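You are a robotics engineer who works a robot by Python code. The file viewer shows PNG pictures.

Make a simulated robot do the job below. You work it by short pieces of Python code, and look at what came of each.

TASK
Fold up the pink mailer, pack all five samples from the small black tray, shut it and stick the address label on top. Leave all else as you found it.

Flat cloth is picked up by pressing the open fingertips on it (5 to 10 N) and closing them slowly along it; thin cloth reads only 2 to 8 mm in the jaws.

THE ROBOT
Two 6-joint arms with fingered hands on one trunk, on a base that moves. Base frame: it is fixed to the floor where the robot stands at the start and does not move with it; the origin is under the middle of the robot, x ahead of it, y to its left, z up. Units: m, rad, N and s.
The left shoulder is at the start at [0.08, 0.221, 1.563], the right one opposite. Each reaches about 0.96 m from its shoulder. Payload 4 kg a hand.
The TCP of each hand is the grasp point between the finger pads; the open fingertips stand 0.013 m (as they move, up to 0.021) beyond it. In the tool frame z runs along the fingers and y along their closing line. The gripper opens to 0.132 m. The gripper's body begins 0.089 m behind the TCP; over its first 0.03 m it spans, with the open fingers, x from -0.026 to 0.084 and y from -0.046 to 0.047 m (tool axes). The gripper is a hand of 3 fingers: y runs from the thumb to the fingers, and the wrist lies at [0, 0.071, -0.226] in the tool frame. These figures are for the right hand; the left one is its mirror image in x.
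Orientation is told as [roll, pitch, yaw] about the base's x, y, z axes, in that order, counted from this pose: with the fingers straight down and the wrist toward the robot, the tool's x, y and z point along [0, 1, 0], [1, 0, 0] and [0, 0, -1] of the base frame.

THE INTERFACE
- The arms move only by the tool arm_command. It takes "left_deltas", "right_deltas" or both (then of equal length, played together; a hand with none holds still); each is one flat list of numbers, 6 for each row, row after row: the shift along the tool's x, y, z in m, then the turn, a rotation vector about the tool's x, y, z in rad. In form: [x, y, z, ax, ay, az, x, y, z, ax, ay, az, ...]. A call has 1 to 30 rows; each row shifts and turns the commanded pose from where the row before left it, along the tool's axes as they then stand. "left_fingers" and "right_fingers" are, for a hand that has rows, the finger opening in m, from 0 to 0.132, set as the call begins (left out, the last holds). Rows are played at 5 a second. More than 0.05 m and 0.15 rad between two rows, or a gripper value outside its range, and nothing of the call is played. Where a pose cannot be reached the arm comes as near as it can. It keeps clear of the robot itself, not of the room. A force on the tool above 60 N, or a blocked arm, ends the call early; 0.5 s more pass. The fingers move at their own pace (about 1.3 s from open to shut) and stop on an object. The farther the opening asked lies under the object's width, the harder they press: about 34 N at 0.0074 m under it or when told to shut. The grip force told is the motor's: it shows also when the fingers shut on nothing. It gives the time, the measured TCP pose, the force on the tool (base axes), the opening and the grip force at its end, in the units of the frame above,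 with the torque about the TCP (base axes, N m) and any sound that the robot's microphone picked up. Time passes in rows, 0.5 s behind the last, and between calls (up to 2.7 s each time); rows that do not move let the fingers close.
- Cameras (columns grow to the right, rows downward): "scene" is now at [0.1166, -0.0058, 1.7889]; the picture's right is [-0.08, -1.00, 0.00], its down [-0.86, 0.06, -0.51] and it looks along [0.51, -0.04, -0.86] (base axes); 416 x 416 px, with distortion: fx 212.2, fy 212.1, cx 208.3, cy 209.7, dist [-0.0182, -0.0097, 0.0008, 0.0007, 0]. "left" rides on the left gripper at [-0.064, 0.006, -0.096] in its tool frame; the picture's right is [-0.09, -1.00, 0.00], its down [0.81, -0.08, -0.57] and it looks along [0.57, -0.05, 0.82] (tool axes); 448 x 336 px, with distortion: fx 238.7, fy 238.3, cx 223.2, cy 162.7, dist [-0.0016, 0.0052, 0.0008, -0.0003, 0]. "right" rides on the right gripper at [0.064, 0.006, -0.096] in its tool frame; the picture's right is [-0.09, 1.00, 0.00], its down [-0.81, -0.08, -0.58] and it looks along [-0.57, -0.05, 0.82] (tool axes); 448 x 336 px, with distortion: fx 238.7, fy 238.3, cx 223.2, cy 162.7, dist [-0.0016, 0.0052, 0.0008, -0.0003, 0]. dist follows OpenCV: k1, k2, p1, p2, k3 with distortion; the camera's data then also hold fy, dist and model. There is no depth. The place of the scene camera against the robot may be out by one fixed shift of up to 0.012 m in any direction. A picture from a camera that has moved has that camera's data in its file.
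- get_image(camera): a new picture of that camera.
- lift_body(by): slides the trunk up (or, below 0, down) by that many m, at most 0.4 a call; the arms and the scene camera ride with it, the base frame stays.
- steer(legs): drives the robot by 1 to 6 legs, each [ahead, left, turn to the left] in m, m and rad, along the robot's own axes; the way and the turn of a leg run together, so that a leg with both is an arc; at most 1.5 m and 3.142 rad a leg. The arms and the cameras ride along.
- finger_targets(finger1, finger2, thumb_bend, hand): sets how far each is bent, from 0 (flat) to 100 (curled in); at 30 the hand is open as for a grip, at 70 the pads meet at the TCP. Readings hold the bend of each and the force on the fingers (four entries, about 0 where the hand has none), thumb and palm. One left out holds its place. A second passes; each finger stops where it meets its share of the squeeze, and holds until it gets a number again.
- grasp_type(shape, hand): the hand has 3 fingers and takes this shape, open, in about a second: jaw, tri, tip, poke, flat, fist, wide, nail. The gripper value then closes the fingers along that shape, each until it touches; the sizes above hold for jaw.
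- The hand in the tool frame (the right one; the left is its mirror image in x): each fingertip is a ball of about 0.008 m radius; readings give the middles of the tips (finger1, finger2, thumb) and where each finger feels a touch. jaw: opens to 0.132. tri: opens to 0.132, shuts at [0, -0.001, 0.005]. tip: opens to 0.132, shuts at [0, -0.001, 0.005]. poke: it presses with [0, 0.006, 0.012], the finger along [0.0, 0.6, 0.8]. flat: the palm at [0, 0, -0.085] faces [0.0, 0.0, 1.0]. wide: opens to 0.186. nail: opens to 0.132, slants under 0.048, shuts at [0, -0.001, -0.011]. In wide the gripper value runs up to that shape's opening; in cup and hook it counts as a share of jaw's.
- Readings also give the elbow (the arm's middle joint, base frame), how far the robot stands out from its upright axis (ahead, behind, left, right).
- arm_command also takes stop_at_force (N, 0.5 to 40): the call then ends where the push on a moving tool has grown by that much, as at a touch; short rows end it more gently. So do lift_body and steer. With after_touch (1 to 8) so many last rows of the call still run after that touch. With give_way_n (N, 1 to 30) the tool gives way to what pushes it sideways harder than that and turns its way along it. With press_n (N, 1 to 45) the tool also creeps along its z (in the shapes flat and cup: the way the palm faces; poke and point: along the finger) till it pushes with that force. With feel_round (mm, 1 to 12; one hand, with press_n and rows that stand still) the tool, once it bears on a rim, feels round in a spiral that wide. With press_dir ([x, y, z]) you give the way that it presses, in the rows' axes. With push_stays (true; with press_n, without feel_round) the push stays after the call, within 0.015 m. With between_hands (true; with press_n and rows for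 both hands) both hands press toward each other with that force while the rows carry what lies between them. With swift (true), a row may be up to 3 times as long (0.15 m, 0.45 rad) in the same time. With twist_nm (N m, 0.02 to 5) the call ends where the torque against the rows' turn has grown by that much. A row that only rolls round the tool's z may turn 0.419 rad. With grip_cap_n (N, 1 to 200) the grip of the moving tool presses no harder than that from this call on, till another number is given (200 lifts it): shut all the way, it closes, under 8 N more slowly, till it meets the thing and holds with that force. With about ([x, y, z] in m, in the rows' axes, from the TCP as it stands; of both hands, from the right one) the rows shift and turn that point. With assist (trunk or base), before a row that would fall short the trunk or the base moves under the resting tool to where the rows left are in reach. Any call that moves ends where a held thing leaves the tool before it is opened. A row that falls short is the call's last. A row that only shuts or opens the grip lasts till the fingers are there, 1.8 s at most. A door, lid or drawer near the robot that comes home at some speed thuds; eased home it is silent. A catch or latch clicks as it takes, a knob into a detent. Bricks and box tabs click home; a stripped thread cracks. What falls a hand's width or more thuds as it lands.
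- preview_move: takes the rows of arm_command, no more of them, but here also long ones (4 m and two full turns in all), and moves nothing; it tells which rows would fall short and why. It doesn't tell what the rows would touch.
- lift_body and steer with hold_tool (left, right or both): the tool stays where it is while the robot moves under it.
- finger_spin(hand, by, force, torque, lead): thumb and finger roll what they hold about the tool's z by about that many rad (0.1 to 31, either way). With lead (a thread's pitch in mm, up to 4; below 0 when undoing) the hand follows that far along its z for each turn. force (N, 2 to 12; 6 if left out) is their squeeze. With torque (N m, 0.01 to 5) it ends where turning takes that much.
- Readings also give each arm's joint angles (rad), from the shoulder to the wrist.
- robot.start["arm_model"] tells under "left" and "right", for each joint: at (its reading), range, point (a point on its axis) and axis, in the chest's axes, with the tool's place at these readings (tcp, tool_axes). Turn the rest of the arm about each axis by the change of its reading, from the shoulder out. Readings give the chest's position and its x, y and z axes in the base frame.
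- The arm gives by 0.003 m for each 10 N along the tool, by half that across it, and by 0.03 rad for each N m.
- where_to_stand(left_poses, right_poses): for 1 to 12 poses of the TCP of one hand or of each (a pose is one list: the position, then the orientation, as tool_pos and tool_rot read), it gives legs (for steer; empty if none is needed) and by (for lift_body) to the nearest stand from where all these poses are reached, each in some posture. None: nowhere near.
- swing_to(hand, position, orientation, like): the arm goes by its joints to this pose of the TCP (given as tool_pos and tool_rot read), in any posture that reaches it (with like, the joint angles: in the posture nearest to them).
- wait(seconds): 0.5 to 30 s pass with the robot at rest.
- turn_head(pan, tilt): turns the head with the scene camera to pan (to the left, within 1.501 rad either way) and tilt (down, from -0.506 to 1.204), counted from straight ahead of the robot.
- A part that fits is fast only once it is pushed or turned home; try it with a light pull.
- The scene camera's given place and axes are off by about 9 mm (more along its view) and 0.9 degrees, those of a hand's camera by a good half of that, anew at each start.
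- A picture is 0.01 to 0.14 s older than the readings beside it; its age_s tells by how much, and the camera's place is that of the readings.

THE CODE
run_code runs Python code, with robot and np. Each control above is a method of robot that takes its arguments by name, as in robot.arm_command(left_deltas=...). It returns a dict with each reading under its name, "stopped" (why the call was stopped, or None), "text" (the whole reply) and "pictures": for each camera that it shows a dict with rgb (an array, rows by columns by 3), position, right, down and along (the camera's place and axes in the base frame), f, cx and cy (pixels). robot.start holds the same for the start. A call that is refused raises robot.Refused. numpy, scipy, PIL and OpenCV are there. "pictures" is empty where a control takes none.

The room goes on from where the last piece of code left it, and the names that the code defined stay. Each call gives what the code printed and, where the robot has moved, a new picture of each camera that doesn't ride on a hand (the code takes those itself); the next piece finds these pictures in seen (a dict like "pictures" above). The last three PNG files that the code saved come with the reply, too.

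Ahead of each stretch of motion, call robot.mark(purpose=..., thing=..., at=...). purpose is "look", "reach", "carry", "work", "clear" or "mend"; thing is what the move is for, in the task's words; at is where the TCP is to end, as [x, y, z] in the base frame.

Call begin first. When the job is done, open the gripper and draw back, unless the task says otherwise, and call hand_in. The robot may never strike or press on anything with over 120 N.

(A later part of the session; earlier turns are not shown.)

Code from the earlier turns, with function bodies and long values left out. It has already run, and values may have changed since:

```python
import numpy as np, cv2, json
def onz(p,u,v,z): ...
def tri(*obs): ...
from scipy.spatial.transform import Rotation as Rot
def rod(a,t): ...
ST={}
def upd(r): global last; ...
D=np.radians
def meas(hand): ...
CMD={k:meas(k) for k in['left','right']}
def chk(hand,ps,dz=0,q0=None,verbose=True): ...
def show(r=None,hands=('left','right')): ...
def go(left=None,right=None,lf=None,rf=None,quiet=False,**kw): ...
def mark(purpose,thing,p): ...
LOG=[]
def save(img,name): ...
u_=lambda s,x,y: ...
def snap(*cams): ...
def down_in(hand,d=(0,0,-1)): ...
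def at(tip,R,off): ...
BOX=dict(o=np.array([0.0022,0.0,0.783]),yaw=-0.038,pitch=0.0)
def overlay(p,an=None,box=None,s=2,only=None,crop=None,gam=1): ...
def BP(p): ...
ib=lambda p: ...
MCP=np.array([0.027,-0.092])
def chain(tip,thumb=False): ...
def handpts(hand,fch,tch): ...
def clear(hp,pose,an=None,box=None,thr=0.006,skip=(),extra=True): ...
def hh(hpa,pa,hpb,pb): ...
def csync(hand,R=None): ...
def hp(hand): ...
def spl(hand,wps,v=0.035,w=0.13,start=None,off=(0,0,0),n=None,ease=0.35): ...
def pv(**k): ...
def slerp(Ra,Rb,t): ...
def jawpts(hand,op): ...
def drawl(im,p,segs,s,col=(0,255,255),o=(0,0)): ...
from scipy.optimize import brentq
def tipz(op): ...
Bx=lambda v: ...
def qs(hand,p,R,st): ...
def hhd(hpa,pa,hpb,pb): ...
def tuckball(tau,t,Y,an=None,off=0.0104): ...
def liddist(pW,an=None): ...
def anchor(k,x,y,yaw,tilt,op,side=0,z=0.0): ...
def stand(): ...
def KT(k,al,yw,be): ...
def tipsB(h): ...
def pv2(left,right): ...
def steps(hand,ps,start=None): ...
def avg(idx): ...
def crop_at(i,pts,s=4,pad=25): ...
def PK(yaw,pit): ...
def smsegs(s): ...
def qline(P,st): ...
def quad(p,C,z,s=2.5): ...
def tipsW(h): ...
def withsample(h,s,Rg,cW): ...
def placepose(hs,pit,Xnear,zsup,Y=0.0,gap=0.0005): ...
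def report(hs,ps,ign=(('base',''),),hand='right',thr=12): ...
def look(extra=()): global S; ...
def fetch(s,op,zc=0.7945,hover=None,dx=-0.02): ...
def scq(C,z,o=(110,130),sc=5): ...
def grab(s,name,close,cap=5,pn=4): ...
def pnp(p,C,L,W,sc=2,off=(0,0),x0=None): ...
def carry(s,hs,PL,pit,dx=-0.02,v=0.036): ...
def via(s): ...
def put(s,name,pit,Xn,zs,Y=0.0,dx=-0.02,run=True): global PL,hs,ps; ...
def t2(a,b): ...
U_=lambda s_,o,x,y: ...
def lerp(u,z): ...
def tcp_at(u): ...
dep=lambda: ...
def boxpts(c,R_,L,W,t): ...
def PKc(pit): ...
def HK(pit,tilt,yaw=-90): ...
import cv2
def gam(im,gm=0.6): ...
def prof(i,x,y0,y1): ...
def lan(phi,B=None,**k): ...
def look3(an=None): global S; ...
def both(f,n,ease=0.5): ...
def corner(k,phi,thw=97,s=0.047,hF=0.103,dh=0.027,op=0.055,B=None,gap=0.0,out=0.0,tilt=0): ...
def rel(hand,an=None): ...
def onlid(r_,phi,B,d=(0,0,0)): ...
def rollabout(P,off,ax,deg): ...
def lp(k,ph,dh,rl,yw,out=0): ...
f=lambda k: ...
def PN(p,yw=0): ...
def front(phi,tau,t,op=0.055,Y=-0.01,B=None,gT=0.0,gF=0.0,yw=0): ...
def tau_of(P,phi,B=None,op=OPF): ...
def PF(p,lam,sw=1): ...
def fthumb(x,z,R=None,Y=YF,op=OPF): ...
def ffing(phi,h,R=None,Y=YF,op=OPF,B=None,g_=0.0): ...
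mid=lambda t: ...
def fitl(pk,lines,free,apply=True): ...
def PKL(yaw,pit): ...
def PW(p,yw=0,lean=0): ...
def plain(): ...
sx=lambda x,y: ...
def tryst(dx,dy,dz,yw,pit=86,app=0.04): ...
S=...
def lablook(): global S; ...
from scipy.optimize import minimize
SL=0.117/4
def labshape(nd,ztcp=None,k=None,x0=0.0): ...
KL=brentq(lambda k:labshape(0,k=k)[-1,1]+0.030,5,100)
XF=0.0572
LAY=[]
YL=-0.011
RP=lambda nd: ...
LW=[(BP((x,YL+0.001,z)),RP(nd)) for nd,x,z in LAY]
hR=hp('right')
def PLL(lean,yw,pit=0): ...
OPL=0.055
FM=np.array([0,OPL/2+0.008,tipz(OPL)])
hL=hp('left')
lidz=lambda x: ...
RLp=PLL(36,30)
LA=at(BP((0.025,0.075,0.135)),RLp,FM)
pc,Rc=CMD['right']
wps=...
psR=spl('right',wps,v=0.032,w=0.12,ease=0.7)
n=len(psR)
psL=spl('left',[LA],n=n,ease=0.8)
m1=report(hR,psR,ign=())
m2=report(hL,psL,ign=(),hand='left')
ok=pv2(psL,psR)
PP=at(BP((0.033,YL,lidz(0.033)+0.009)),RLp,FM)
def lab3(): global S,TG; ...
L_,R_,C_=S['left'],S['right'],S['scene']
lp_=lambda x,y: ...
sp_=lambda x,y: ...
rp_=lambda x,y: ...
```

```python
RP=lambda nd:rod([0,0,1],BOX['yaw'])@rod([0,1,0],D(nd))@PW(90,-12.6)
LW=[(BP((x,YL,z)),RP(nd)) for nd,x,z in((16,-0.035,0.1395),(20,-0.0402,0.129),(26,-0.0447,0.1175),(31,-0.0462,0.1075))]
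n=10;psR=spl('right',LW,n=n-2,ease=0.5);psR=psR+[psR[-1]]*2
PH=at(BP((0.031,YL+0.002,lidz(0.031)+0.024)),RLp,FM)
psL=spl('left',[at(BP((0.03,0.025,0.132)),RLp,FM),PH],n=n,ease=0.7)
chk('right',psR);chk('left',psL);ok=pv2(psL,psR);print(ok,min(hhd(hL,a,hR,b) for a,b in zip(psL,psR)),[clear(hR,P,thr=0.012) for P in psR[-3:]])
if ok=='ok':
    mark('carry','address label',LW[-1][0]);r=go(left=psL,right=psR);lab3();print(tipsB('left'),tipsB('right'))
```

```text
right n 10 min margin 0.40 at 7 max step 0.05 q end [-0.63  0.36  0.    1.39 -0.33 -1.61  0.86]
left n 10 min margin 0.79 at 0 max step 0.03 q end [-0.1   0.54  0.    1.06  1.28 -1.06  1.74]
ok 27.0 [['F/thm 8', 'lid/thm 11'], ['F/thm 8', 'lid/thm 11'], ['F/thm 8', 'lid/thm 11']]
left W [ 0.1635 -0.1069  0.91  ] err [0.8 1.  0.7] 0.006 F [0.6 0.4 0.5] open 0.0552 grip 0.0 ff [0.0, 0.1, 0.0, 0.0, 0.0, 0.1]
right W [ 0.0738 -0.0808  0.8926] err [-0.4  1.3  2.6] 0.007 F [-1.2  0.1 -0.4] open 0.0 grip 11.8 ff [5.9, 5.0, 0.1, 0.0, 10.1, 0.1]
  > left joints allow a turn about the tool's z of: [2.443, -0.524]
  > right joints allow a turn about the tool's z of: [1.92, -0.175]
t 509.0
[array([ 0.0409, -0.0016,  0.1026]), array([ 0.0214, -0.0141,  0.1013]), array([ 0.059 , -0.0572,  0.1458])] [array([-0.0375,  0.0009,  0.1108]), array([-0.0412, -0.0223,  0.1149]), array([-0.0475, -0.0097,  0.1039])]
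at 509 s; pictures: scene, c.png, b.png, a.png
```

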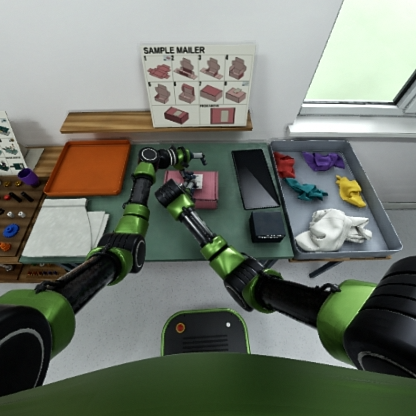

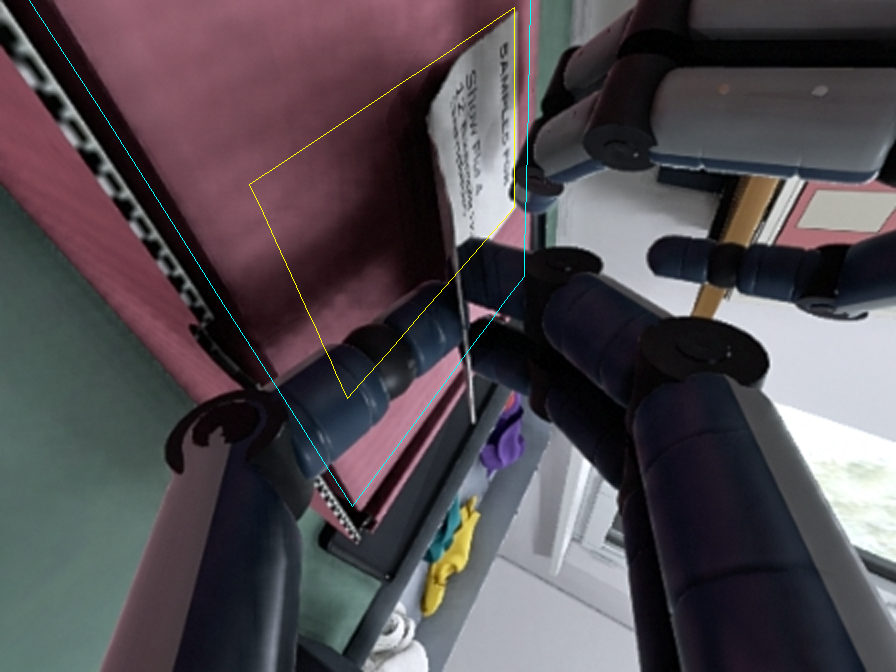

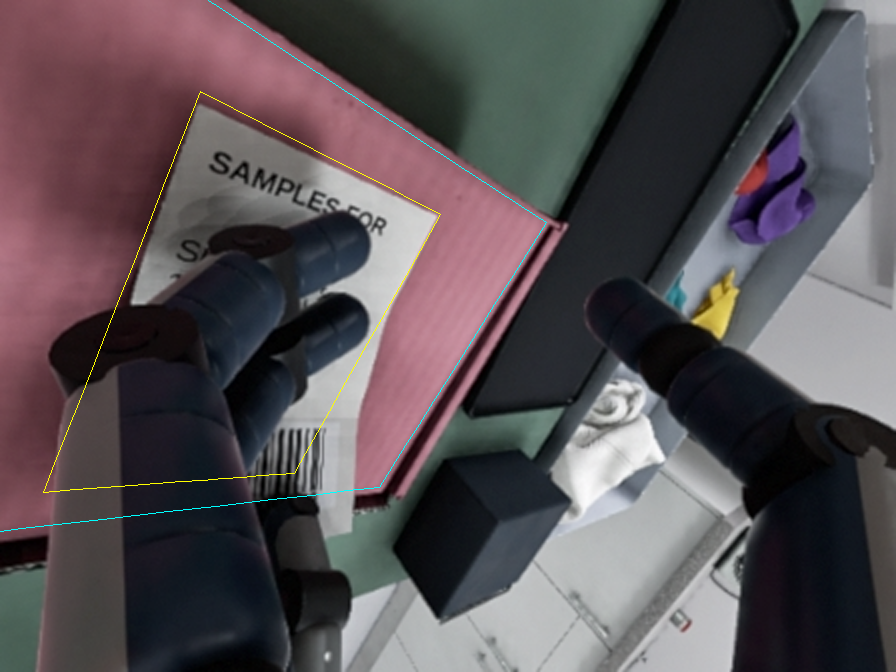

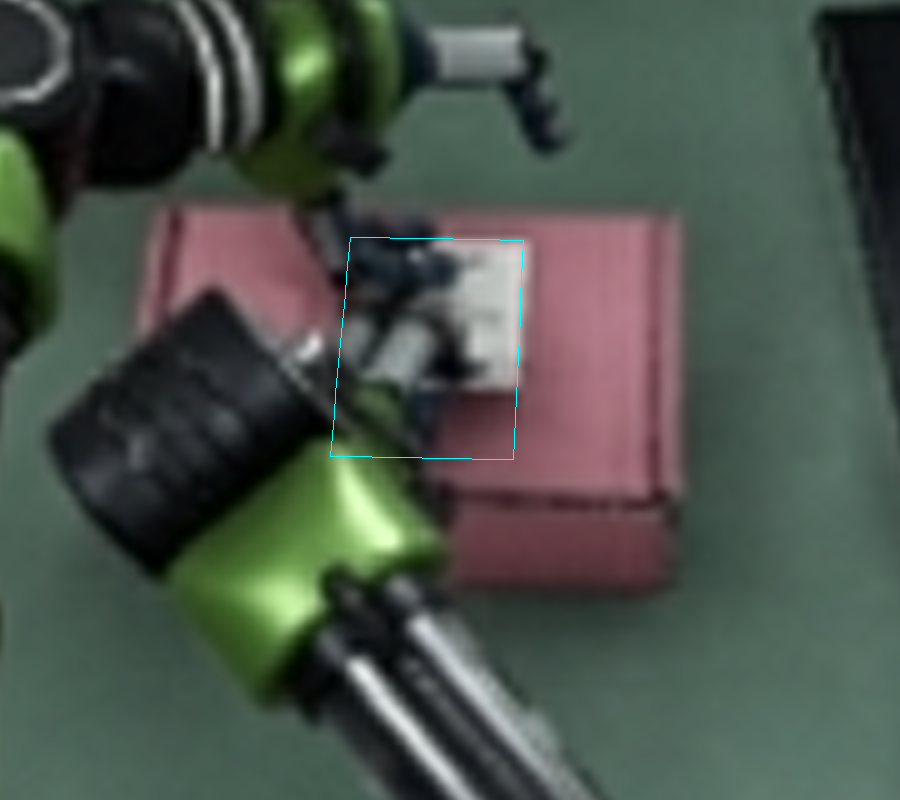

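```python
PP=at(BP((0.035,YL,lidz(0.035)+0.0035)),RLp,FM)
psL=spl('left',[PP],n=5,ease=0.0);print(pv(left=psL),hh(hL,PP,hR,meas('right')))
mark('work','address label',PP[0]);r=go(left=psL,stop_at_force=4);lab3();print(tipsB('left'),ST['left_touch'])
```

```text
{'left': 'ok'} f2p-f1d 28
STOPPED: stopped in row 5 (left hand): the force on the tool changed by as much as was asked; the commanded pose now lies on the row's line, as far along as the tool got
left W [ 0.1651 -0.1107  0.8932] err [-1.5 -0.6  4.2] 0.006 F [-0.1 -0.6  0.7] open 0.0552 grip 0.1 ff [0.6, 0.0, 0.0, 0.0, 0.0, 0.1]
right W [ 0.0737 -0.0813  0.8928] err [-0.5  0.8  2.8] 0.008 F [ 0.4 -0.1  0. ] open 0.0 grip 11.9 ff [5.8, 4.7, 0.0, 0.0, 10.2, 0.1]
  > left joints allow a turn about the tool's z of: [1.222, -0.524]
  > stopped in row 5 (left hand): the force on the tool changed by as much as was asked; the commanded pose now lies on the row's line, as far along as the tool got
t 510.9
[array([ 0.044 , -0.0058,  0.0871]), array([ 0.0232, -0.0176,  0.0855]), array([ 0.0608, -0.0609,  0.129 ])] [[-0.0136, 0.037, 0.0133], None, None]
at 511 s; pictures: scene, c.png, b.png, a.png
```

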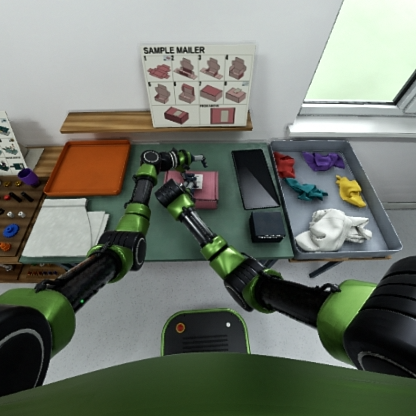

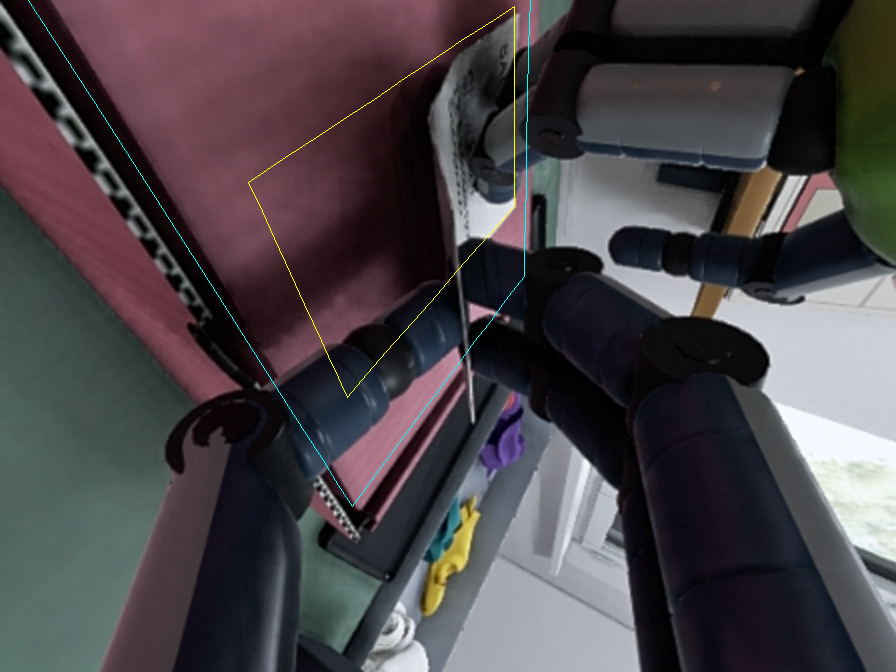

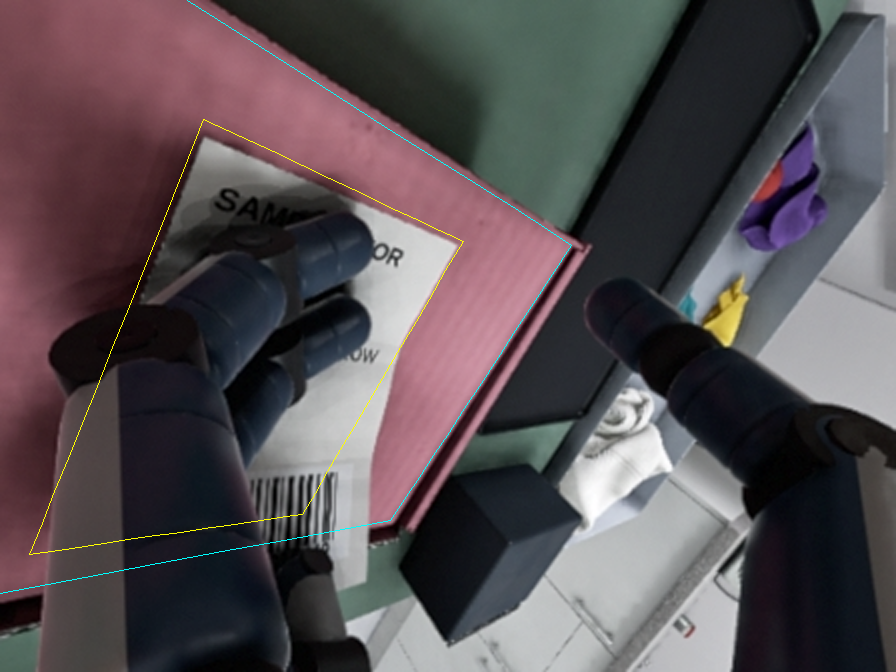

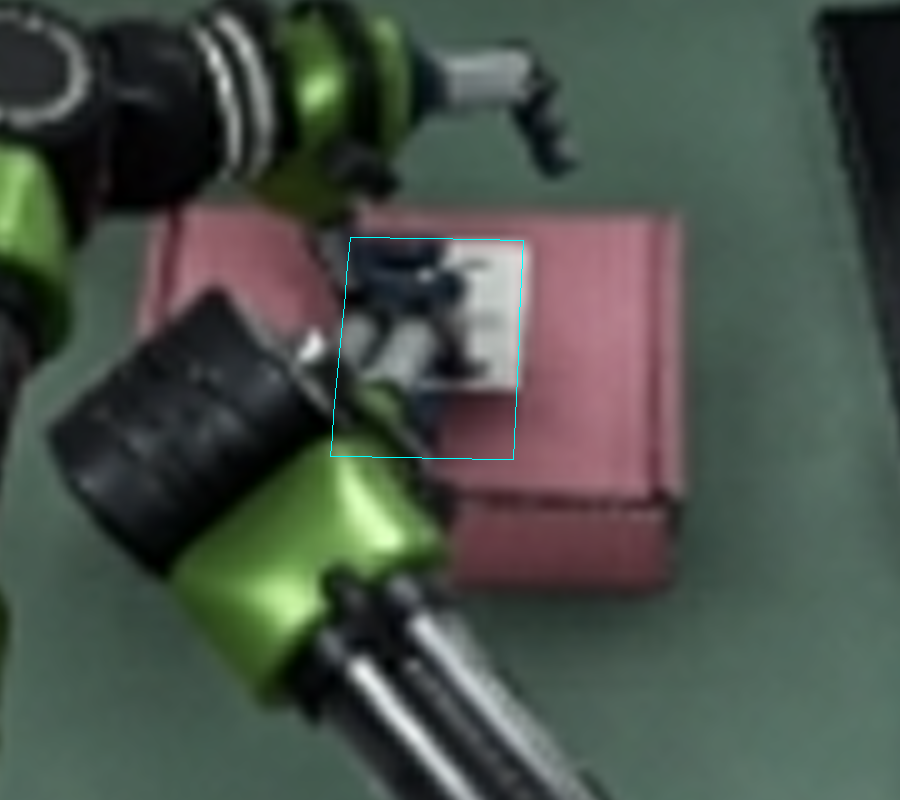

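```python
csync('left');r=go(left=[CMD['left']]*4,press_n=6,press_dir=down_in('left'),push_stays=True);CMD['left']=meas('left');print(tipsB('left'))
p,R=CMD['right'];RE=PW(62,0)
wps=[(p+Bx((-0.004,0,0.004)),R),(p+Bx((-0.03,0.001,0.008)),R),(p+Bx((-0.075,-0.015,0.022)),slerp(R,RE,0.3)),(np.array([-0.085,-0.19,0.94]),RE)]
psR=spl('right',wps,v=0.03,ease=0.6);h1=jawpts('right',0.01);m=report(h1,psR,ign=(),thr=10);ok=pv(right=psR);print(ok,min(hhd(hp('left'),meas('left'),h1,b) for b in psR))
if ok['right']=='ok' and sum(ST['left_finger forces'][:2])>2.5:
    mark('clear','address label',psR[-1][0]);r=go(right=psR,rf=0.01);lab3()
```

```text
left W [ 0.1637 -0.1092  0.8928] err [-1.2  0.5  0.3] 0.003 F [-1.8  0.4  5.9] open 0.054 grip 0.0 ff [4.8, 1.1, 0.1, 0.1, 0.0, 0.0]
right W [ 0.0737 -0.0813  0.8929] err [-0.5  0.8  2.9] 0.009 F [ 1.4 -0.8  1.3] open 0.0 grip 11.8 ff [5.5, 5.6, 0.0, 0.0, 10.5, 0.1]
  > left joints allow a turn about the tool's z of: [1.222, -0.524]
t 512.3
[array([ 0.0434, -0.0049,  0.0866]), array([ 0.0218, -0.0162,  0.0852]), array([ 0.0594, -0.0595,  0.1285])]
  0 [-0.052 -0.011  0.112] (8.3, 'F/thm') []
n 10 (np.float64(0.027), 0.045)
right n 10 min margin 0.28 at 5 max step 0.13 q end [-0.54 -0.26  0.    2.24 -0.2  -1.65  0.52]
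{'right': 'ok'} 28.0
left W [ 0.1656 -0.1093  0.893 ] err [ 1.9 -0.1  0.2] 0.005 F [-1.2  0.7  6.1] open 0.0552 grip 0.1 ff [5.9, 0.1, 0.0, 0.0, 0.0, 0.0]
right W [-0.0856 -0.1903  0.9395] err [-0.6 -0.3 -0.5] 0.006 F [-0.2 -0.1 -0.1] open 0.011 grip 0.1 ff [0.1, 0.0, 0.0, 0.1, 0.8, 0.1]
  > right joints allow a turn about the tool's z of: [5.236, -5.411]
t 515.7
at 516 s; pictures: scene, c.png, b.png, a.png
```

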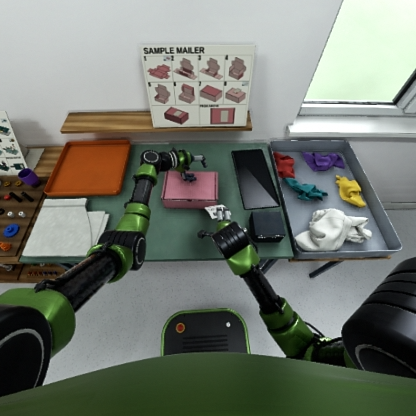

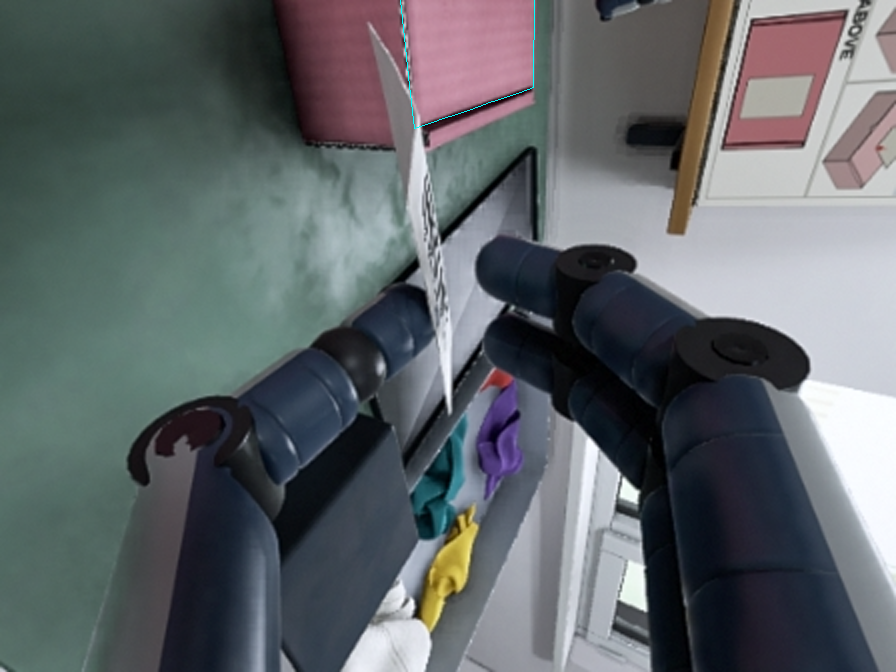

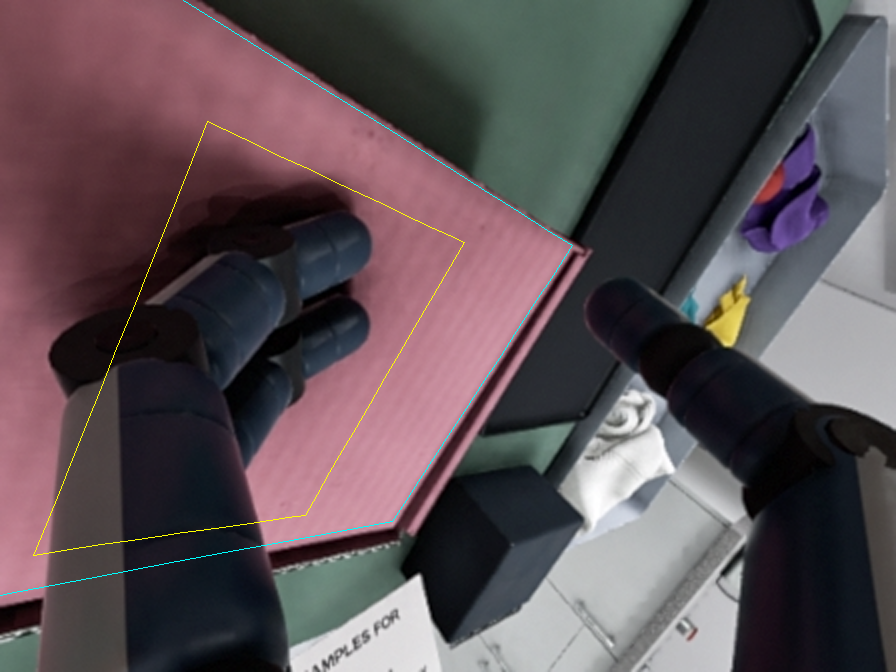

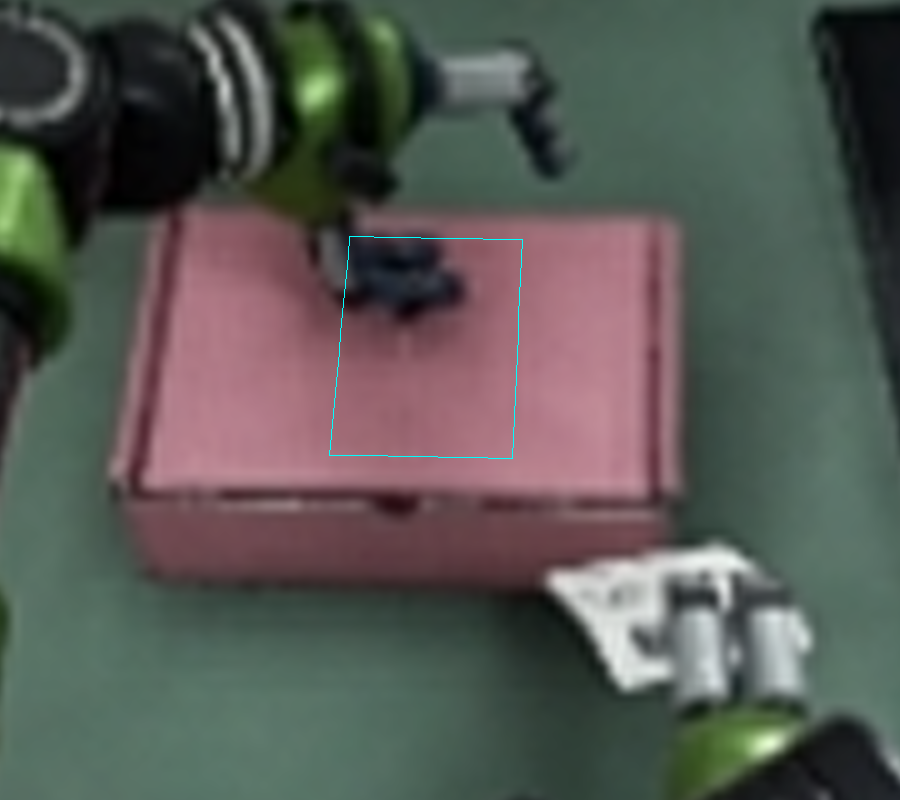

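```python
print(ST['right_touch'],ST['right_fingertips'],ST['left_touch'],[l for l in last['text'].split('\n') if 'sound' in l or 'heard' in l])
S0=S;S=snap();print(ST['t'])
L_,R_,C_=S['left'],S['right'],S['scene']
A=overlay(R_,s=4,gam=0.7,only=[],crop=(160,0,270,220));B_=overlay(C_,s=20,gam=0.9,only=[],crop=(196,192,240,236))
save(np.hstack([A,B_]),'a.png')
pc_=[p for p in LOG if p['cam']=='right' and abs(p['t']-506.0)<0.3][0]
save(np.rot90(cv2.resize(pc_['rgb'][0:150,290:448],None,fx=6,fy=6,interpolation=cv2.INTER_CUBIC)).copy(),'b.png')
pc2=[p for p in LOG if p['cam']=='scene' and abs(p['t']-490.1)<0.3][0]
save(cv2.resize(pc2['rgb'][60:160,130:270],None,fx=8,fy=8,interpolation=cv2.INTER_CUBIC),'c.png')
```

```text
[None, None, [-0.0001, -0.006, 0.0042]] [[0.0128, 0.0129, 0.0055], [-0.0124, 0.0128, 0.0067], [0.0, -0.0138, 0.0037]] [[-0.0149, 0.0368, 0.0135], None, None] []
515.7
at 516 s; pictures: a.png, b.png, c.png
```

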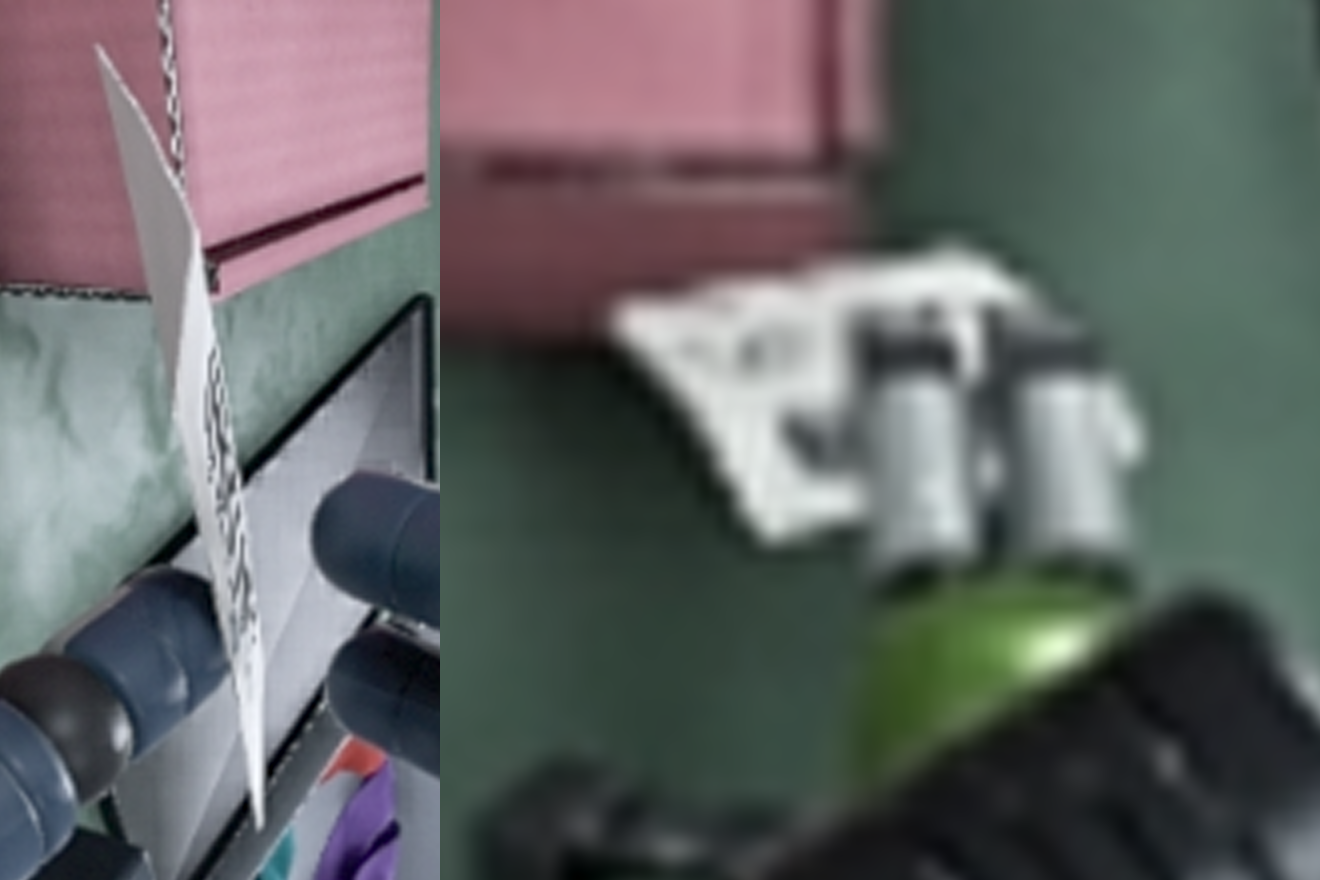

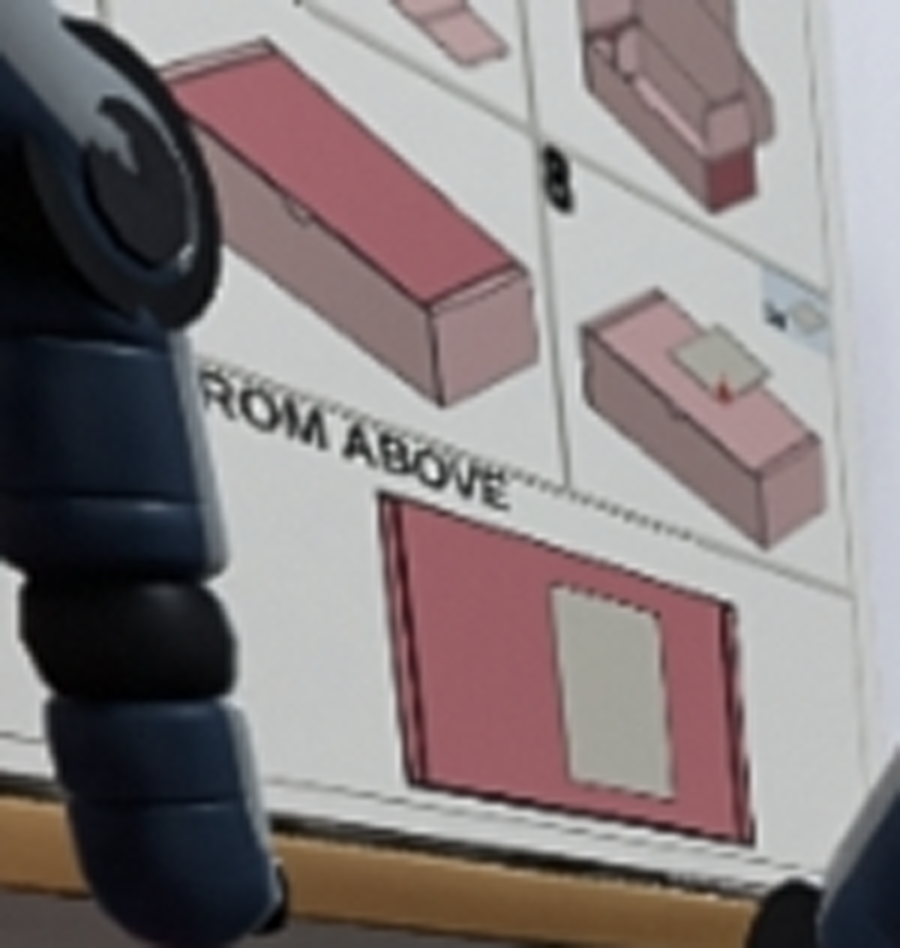

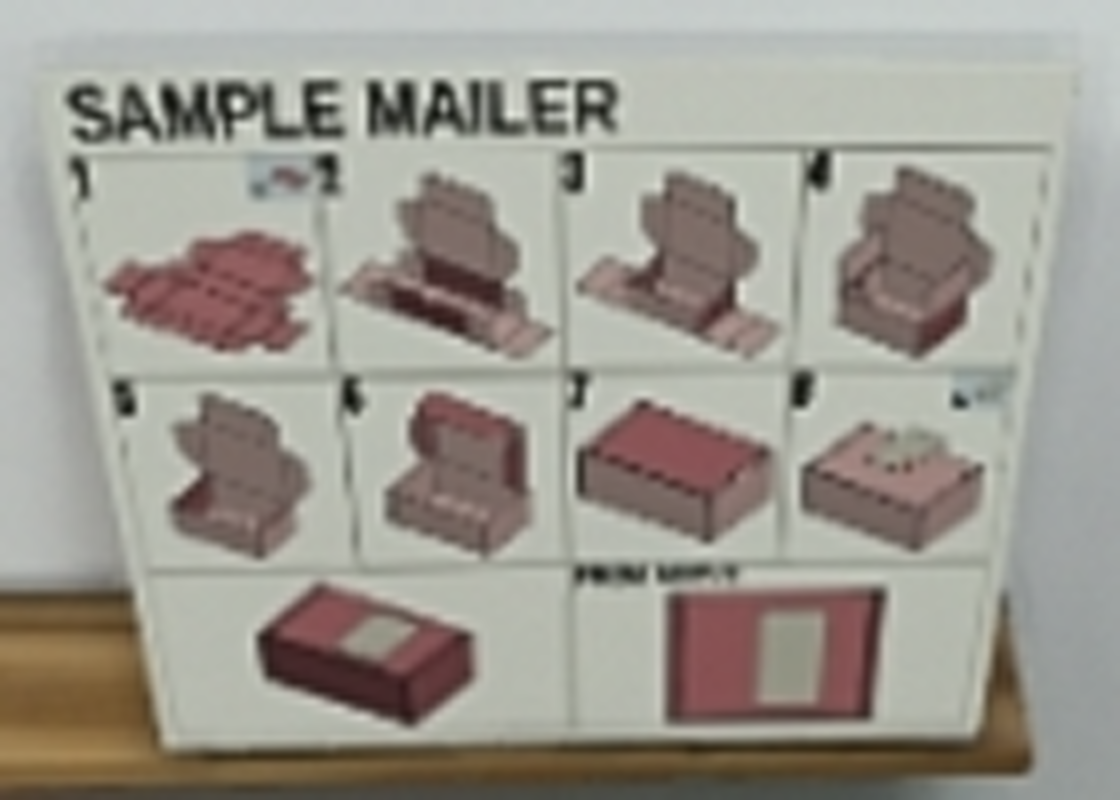

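```python
lp_=lambda x,y:(L_,*u_(2,x,y));sp_=lambda x,y:(C_,196+(x-440+.5)/20-.5,192+(y+.5)/20-.5);rp_=lambda x,y:(R_,160+(x+.5)/4-.5,(y+.5)/4-.5)
pm,Rm=meas('right');th=tipsW('right')[2];LP={}
for nme,obs in(('far-left',[rp_(97,44),sp_(612,308)]),('far-right',[lp_(419,575),sp_(960,248),rp_(171,452)]),('near-left',[rp_(173,410),sp_(768,545)]),('near-right',[rp_(260,830),sp_(1143,455)])):
    X,e=tri(*obs);LP[nme]=X;print(nme,X.round(4),np.round(e,4),'tool',((X-pm)@Rm).round(4))
print('thumb',th.round(4));print(np.linalg.norm(LP['far-left']-LP['far-right']),np.linalg.norm(LP['near-left']-LP['near-right']),np.linalg.norm(LP['far-left']-LP['near-left']))
save(overlay(L_,s=4,gam=0.8,only=[],crop=(130,270,250,336)),'b.png');print(last['text'][-600:])
```

```text
far-left [-0.0094 -0.13    0.8721] [0.0022 0.0022] tool [ 0.0605 -0.0243  0.0987]
far-right [ 0.0039 -0.2064  0.8648] [0.0016 0.0034 0.0039] tool [-0.0159 -0.0245  0.114 ]
near-left [-0.0994 -0.1554  0.9391] [0.0024 0.0024] tool [ 0.0348 -0.0068 -0.0121]
near-right [-0.0826 -0.2266  0.9327] [0.0007 0.0007] tool [-0.0363 -0.0045  0.006 ]
thumb [-0.0888 -0.1903  0.9256]
0.07787585303551457 0.07341433142782602 0.11506719333190242
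ertips: [[0.0128, 0.0129, 0.0055], [-0.0124, 0.0128, 0.0067], [0.0, -0.0138, 0.0037]]
right_touch: [-, -, [-0.0001, -0.006, 0.0042]]
right_joint angles: [-0.56, -0.271, 0.0, 2.246, -0.213, -1.642, 0.536]
right_elbow: [0.0168, -0.0562, 1.009]
right joints allow a turn about the tool's z of: [5.236, -5.411]
trunk travel left (down, up): [-0.632, 0.208]
robot x, y, heading: [0.0592, 0.1984, -0.263]
stands out: [0.778, 0.29, 0.3, 0.33]
chest position: [0.0605, 0.1956, 1.3795]
chest axes: [[0.9659, -0.2589, -0.0014], [0.2589, 0.9659, -0.0001], [0.0014, -0.0003, 1.0]]
head pan, tilt: [-0.075, 1.028]
at 516 s; pictures: b.png
```

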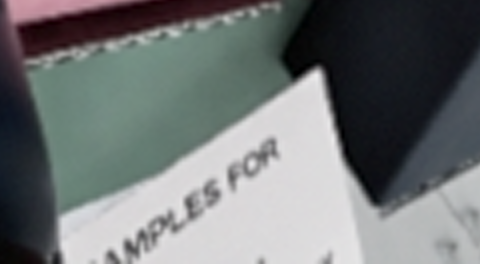

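```python
YL=-0.020;LO=np.array([0.0005,-0.0058,0.002]);csync('left')
print('check free shape',labshape(28-4)[-1].round(4),'measured',np.round([np.linalg.norm((LP['far-left']+LP['far-right'])[:2]/2-(pm+Rm@LO)[:2]),(LP['far-left']+LP['far-right'])[2]/2-(pm+Rm@LO)[2]],4))
RP=lambda nd:rod([0,0,1],BOX['yaw'])@rod([0,1,0],D(nd))@PW(90,-12.3)
hR=hp('right');LW=[]
for nd,z in((20,0.155),(20,0.136),(24,0.128),(30,0.118),(36,0.110)):
    zz=min(z,0.136);x=XF-labshape(nd-4,zz,x0=-0.04)[-1,0]-0.04;LW.append(at(BP((x,YL,z)),RP(nd),LO))
    print(nd,round(x,4),labshape(nd-4,z,x0=x).round(3).tolist(),round(qs('right',*LW[-1],stand())[1],2),clear(hR,LW[-1],thr=0.015))
PT=np.array([0,0.0,0.005])
for lean in(42,):
  for yw in(25,32,40):
    R=PLL(lean,yw);o=[]
    for x in(0.045,0.0,-0.045):
        P=at(BP((x,YL,lidz(x)+0.008)),R,PT);q,m,sl=qs('left',*P,stand());o.append((round(m,2),round(sl,3),hh(jawpts('left',0.0),P,hR,LW[-1])))
    print(lean,yw,o)
RK=PLL(42,32);LA=at(BP((0.04,0.025,0.138)),RK,PT)
pc,Rc=CMD['right']
psR=spl('right',[(np.array([-0.03,-0.135,0.955]),slerp(Rc,LW[0][1],0.55)),(LW[0][0]+Bx((-0.045,-0.004,0.012)),slerp(Rc,LW[0][1],0.92)),LW[0]],v=0.028,ease=0.7);n=len(psR)
pl,Rl=CMD['left'];psL=spl('left',[(pl+[0,0.002,0.018],Rl),LA],n=6,ease=0.6);psL=psL+[psL[-1]]*(n-6)
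report(hR,psR,ign=());report(hp('left'),psL,ign=(),hand='left',thr=5);print(pv2(psL,psR),min(hhd(hp('left'),a,hR,b) for a,b in zip(psL,psR)))
print([ib(P[0]+P[1]@[0.022,-0.026,0.106]).round(3).tolist() for P in psR],[ib(LA[0]+LA[1]@t).round(3) for t in np.array(ST['left_fingertips'])])
```

```text
check free shape [ 0.086  -0.0665] measured [ 0.0865 -0.065 ]
20 -0.0363 [[-0.043, 0.158], [-0.016, 0.148], [0.01, 0.134], [0.034, 0.117], [0.057, 0.1]] 0.46 []
20 -0.0363 [[-0.043, 0.139], [-0.016, 0.129], [0.01, 0.115], [0.034, 0.098], [0.057, 0.081]] 0.51 []
24 -0.0403 [[-0.047, 0.132], [-0.02, 0.12], [0.006, 0.106], [0.031, 0.092], [0.057, 0.079]] 0.45 []
30 -0.0444 [[-0.051, 0.123], [-0.025, 0.108], [0.001, 0.096], [0.029, 0.086], [0.057, 0.079]] 0.37 []
36 -0.0454 [[-0.051, 0.115], [-0.028, 0.098], [-0.001, 0.087], [0.028, 0.081], [0.057, 0.079]] 0.3 []
42 25 [(np.float64(0.68), np.float64(0.022), 'wrist-f1p 41'), (np.float64(0.83), np.float64(0.057), 'wrist-cam 6'), (np.float64(0.82), np.float64(0.092), 'wrist-cam -32')]
42 32 [(np.float64(0.86), np.float64(0.04), 'wrist-cam 30'), (np.float64(0.97), np.float64(0.076), 'wrist-cam -8'), (np.float64(0.96), np.float64(0.11), 'wrist-cam -41')]
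42 40 [(np.float64(1.0), np.float64(0.059), 'wrist-cam 8'), (np.float64(1.14), np.float64(0.094), 'wrist-cam -23'), (np.float64(1.13), np.float64(0.128), 'wrist-cam -47')]
n 10 (np.float64(0.029), 0.055)
right n 10 min margin 0.31 at 3 max step 0.11 q end [-0.65  0.3   0.    1.53 -0.46 -1.55  0.86]
n 10 (np.float64(0.019), 0.031)
left n 10 min margin 0.88 at 5 max step 0.04 q end [ 0.02  0.49  0.    1.12  1.4  -1.13  1.68]
ok 61.0
[[-0.111, -0.095, 0.088], [-0.099, -0.085, 0.094], [-0.082, -0.073, 0.1], [-0.062, -0.06, 0.105], [-0.039, -0.045, 0.107], [-0.016, -0.03, 0.109], [0.008, -0.023, 0.11], [0.029, -0.022, 0.108], [0.046, -0.021, 0.103], [0.057, -0.021, 0.1]] [array([0.037, 0.053, 0.114]), array([0.016, 0.042, 0.114]), array([0.053, 0.003, 0.163])]
at 516 s; pictures: scene
```

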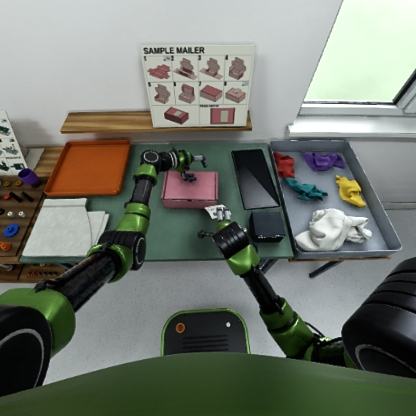

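```python
RK=PLL(42,24);LA=at(BP((0.04,0.025,0.138)),RK,PT)
psL=spl('left',[(pl+[0,0.002,0.018],Rl),LA],n=6,ease=0.6);psL=psL+[psL[-1]]*(n-6);ok=pv2(psL,psR);print(ok)
if ok=='ok':
    mark('mend','address label',LW[0][0]);r=go(left=psL,right=psR,quiet=True)
    r=upd(robot.grasp_type(shape='poke',hand='left'));show(r);print(ST['left_fingertips'],ST['left_bend'],tipsB('left'),ST['right_touch']);lab3()
```

```text
ok
left W [ 0.1613 -0.0476  0.9242] err [-0.1  0.9 -0. ] 0.005 F [-0.2  0.6  0.5] open 0.0001 grip 0.0 ff [0.0, 0.0, 0.0, 0.0, 0.0, 0.0]
right W [ 0.0839 -0.0919  0.9477] err [ 0.4 -0.1  4. ] 0.006 F [-0.5  0.7  0.3] open 0.0099 grip 0.1 ff [0.0, 0.0, 0.1, 0.0, 0.7, 0.0]
t 520.3
[[-0.0112, 0.0127, -0.02], [0.0117, 0.0132, -0.0198], [-0.0002, 0.0264, -0.0118]] [75.0, 75.0, 71.0] [array([0.0394, 0.0544, 0.148 ]), array([0.0184, 0.0452, 0.1475]), array([0.0274, 0.0541, 0.1327])] [None, None, [0.0007, -0.006, 0.0038]]
at 520 s; pictures: scene, c.png, b.png, a.png
```

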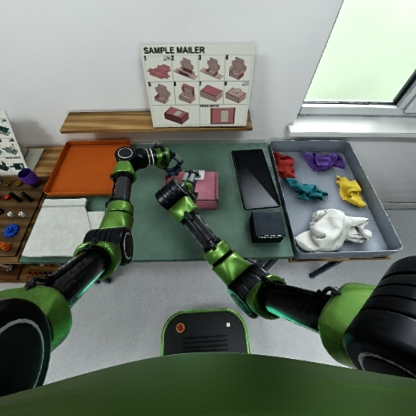

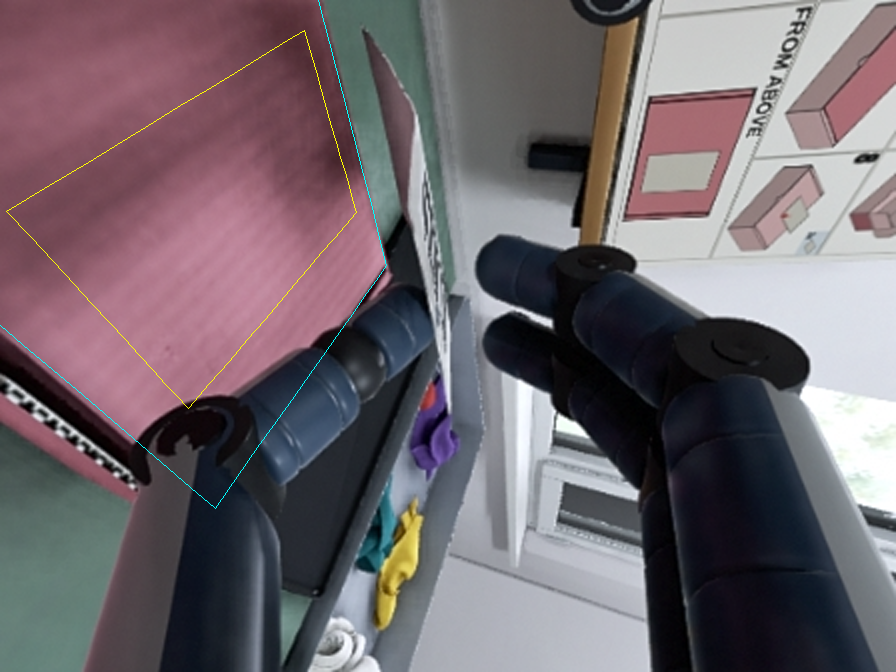

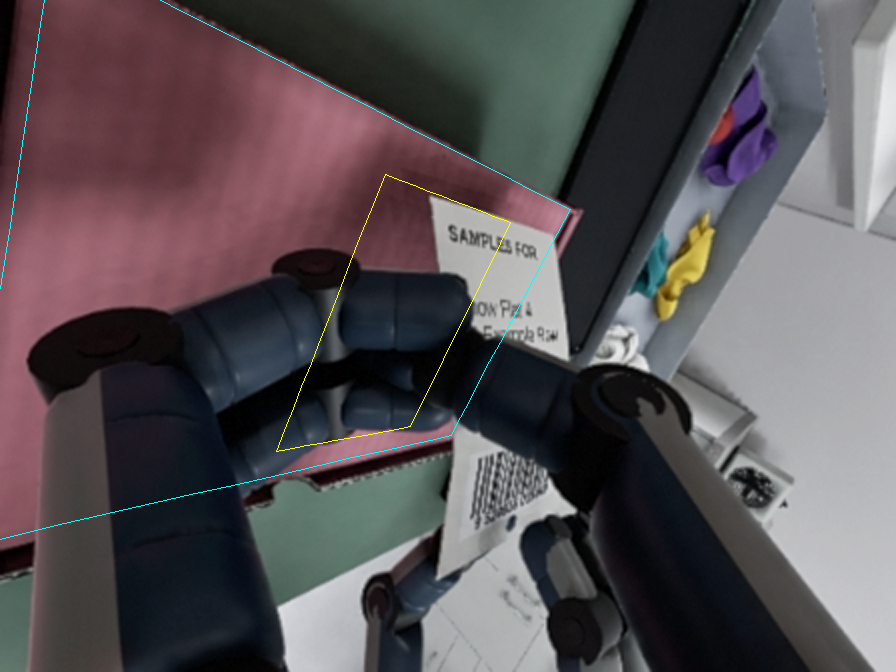

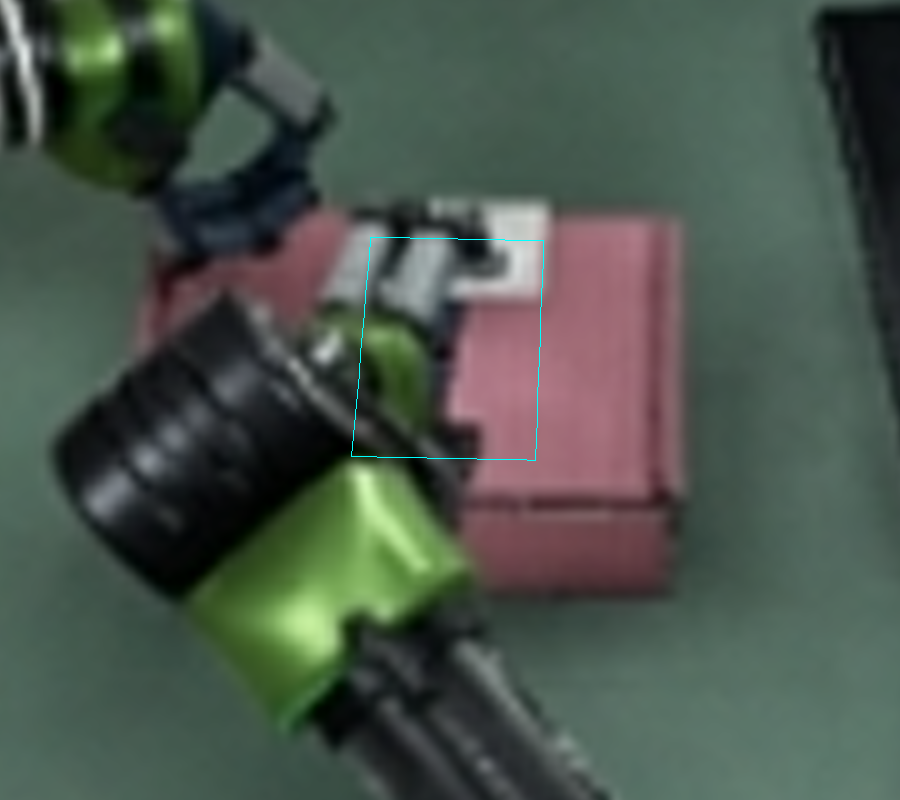

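```python
L_,R_,C_=S['left'],S['right'],S['scene']
def intool(u,v,x):
    d=np.array([(u-223.2)/238.7,(v-162.7)/238.3,1]);A=np.array([[-0.09,-1.0,0.0],[0.81,-0.08,-0.57],[0.57,-0.05,0.82]]);A/=np.linalg.norm(A,axis=1)[:,None]
    d=d@A;o=np.array([-0.064,0.006,-0.096]);return o+d*(x-o[0])/d[0]
for nme,uv,x in(('f1 DIP',(316,265),-0.022),('f1 DIP left rim',(272,268),-0.022),('f1 PIP',(105,343),-0.024),('f1 PIP rim',(28,362),-0.024),('th PIP',(632,397),-0.012),('f1 tip',(440,312),-0.012)):print(nme,intool(*u_(2,*uv),x).round(4))
lp_=lambda x,y:(L_,*u_(2,x,y));sp_=lambda x,y:(C_,150+(x+.5)/10-.5,150+(y+.5)/10-.5);rp_=lambda x,y:(R_,*u_(2,x,y))
for nme,obs in(('far-left',[lp_(429,195),rp_(365,28)]),('far-right',[lp_(548,228),sp_(550,202)]),('near-left',[lp_(437,578),rp_(410,222)])):
    X,e=tri(*obs[:2]);print(nme,ib(X).round(4),np.round(e,4))
print('far-right at same height',ib(onz(*lp_(548,228),0.7825+0.102)).round(4))
print('lid corners by left cam',[ib(onz(*lp_(*u),0.7825+z)).round(4) for u,z in(((572,208),0.0793),((165,2),0.0793),((100,522),0.0735))])
r=upd(robot.wait(seconds=0.5));print(ST['left_fingertips'],ST['left_bend'])
```

```text
f1 DIP [-0.022   0.026  -0.0195]
f1 DIP left rim [-0.022   0.0331 -0.0218]
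f1 PIP [-0.024   0.0458 -0.0478]
f1 PIP rim [-0.024   0.052  -0.0523]
th PIP [-0.012  -0.0295 -0.0379]
f1 tip [-0.012   0.0028 -0.0165]
far-left [0.0577 0.0198 0.1029] [0.0008 0.0008]
far-right [ 0.0623 -0.0616  0.0971] [0.0011 0.0011]
near-left [-0.041   0.0154  0.1595] [0.001 0.001]
far-right at same height [ 0.0618 -0.0518  0.102 ]
lid corners by left cam [array([ 0.0749, -0.1039,  0.0793]), array([0.0738, 0.0887, 0.0793]), array([-0.0762,  0.0754,  0.0735])]
[[-0.0119, 0.014, -0.0217], [0.0121, 0.0144, -0.022], [0.0007, 0.0268, -0.0134]] [75.0, 75.0, 76.0]
at 521 s; pictures: scene
```

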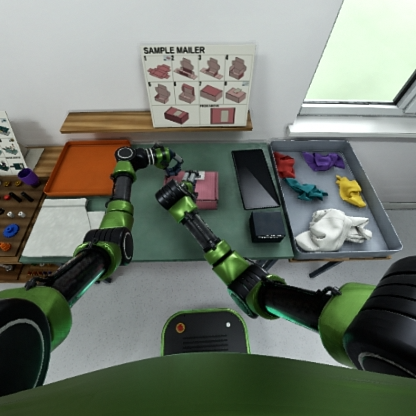

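```python
mark('mend','address label',meas('left')[0])
r=upd(robot.finger_targets(finger1=95,finger2=95,thumb_bend=30,hand='left'));print(ST['left_fingertips'],ST['left_bend'],ST['left_finger forces'])
TP=np.array(ST['left_fingertips'][2]);ft=ST['left_fingertips'][0]
hL=handpts('left',np.array([MCP,[0.038,-0.043],[0.018,-0.03],[ft[1],ft[2]]]),chain((TP[1],TP[2]),True))
RP=lambda nd:rod([0,0,1],BOX['yaw'])@rod([0,1,0],D(nd))@PW(90,-15.0)
LW=[at(BP((x-0.002,YL+0.002,z)),RP(nd),LO) for nd,x,z in((20,-0.0363,0.134),(24,-0.0403,0.126),(30,-0.0444,0.116),(36,-0.0454,0.108))]
RK=PLL(15,25);TH=lambda x,dz,y=None:at(BP((x,YL if y is None else y,lidz(x)+0.008+dz)),RK,TP)
n=10;psR=spl('right',LW,n=n-1,ease=0.5);psR+=[psR[-1]]
psL=spl('left',[TH(0.048,0.06),TH(0.043,0.016)],n=n,ease=0.7)
report(hR,psR,ign=(),thr=10);report(hL,psL,ign=(),hand='left',thr=20);ok=pv2(psL,psR);print(ok,min(hhd(hL,a,hR,b) for a,b in zip(psL,psR)))
for x in(0.043,0.014,-0.012):print(x,hh(hL,TH(x,0),hR,LW[-1]),clear(hL,TH(x,0),thr=0.02),np.round(qs('left',*TH(x,0),stand())[1:],2))
print(pv2(psL+[TH(0.043,0),TH(0.03,0),TH(0.014,0)],psR+[psR[-1]]*3))
S=snap();plain()
```

```text
[[-0.0118, -0.0089, -0.0128], [0.0128, -0.009, -0.0122], [-0.0001, 0.0042, -0.0017]] [82.0, 82.0, 76.0] [0.0, 0.0, 0.0, 0.1, 0.0, 0.1]
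n 10 (np.float64(0.01), 0.05)
right n 10 min margin 0.29 at 8 max step 0.06 q end [-0.61  0.4   0.    1.37 -0.3  -1.72  0.84]
  9 [ 0.045 -0.024  0.102] (16.0, 'lid/thd') []
n 10 (np.float64(0.019), 0.085)
left n 10 min margin 0.74 at 0 max step 0.11 q end [-0.17  0.7   0.    0.88  0.89 -1.16  1.89]
ok 34.0
0.043 f2p-f1d 33 ['B/f1d 20', 'lid/thd -0'] [0.75 0.03]
0.014 f2m-f1d 8 ['lid/thd 0'] [0.84 0.05]
-0.012 palm-f1p -6 ['lid/thd 0'] [0.81 0.08]
ok
at 522 s; pictures: scene, a.png, b.png, c.png
```

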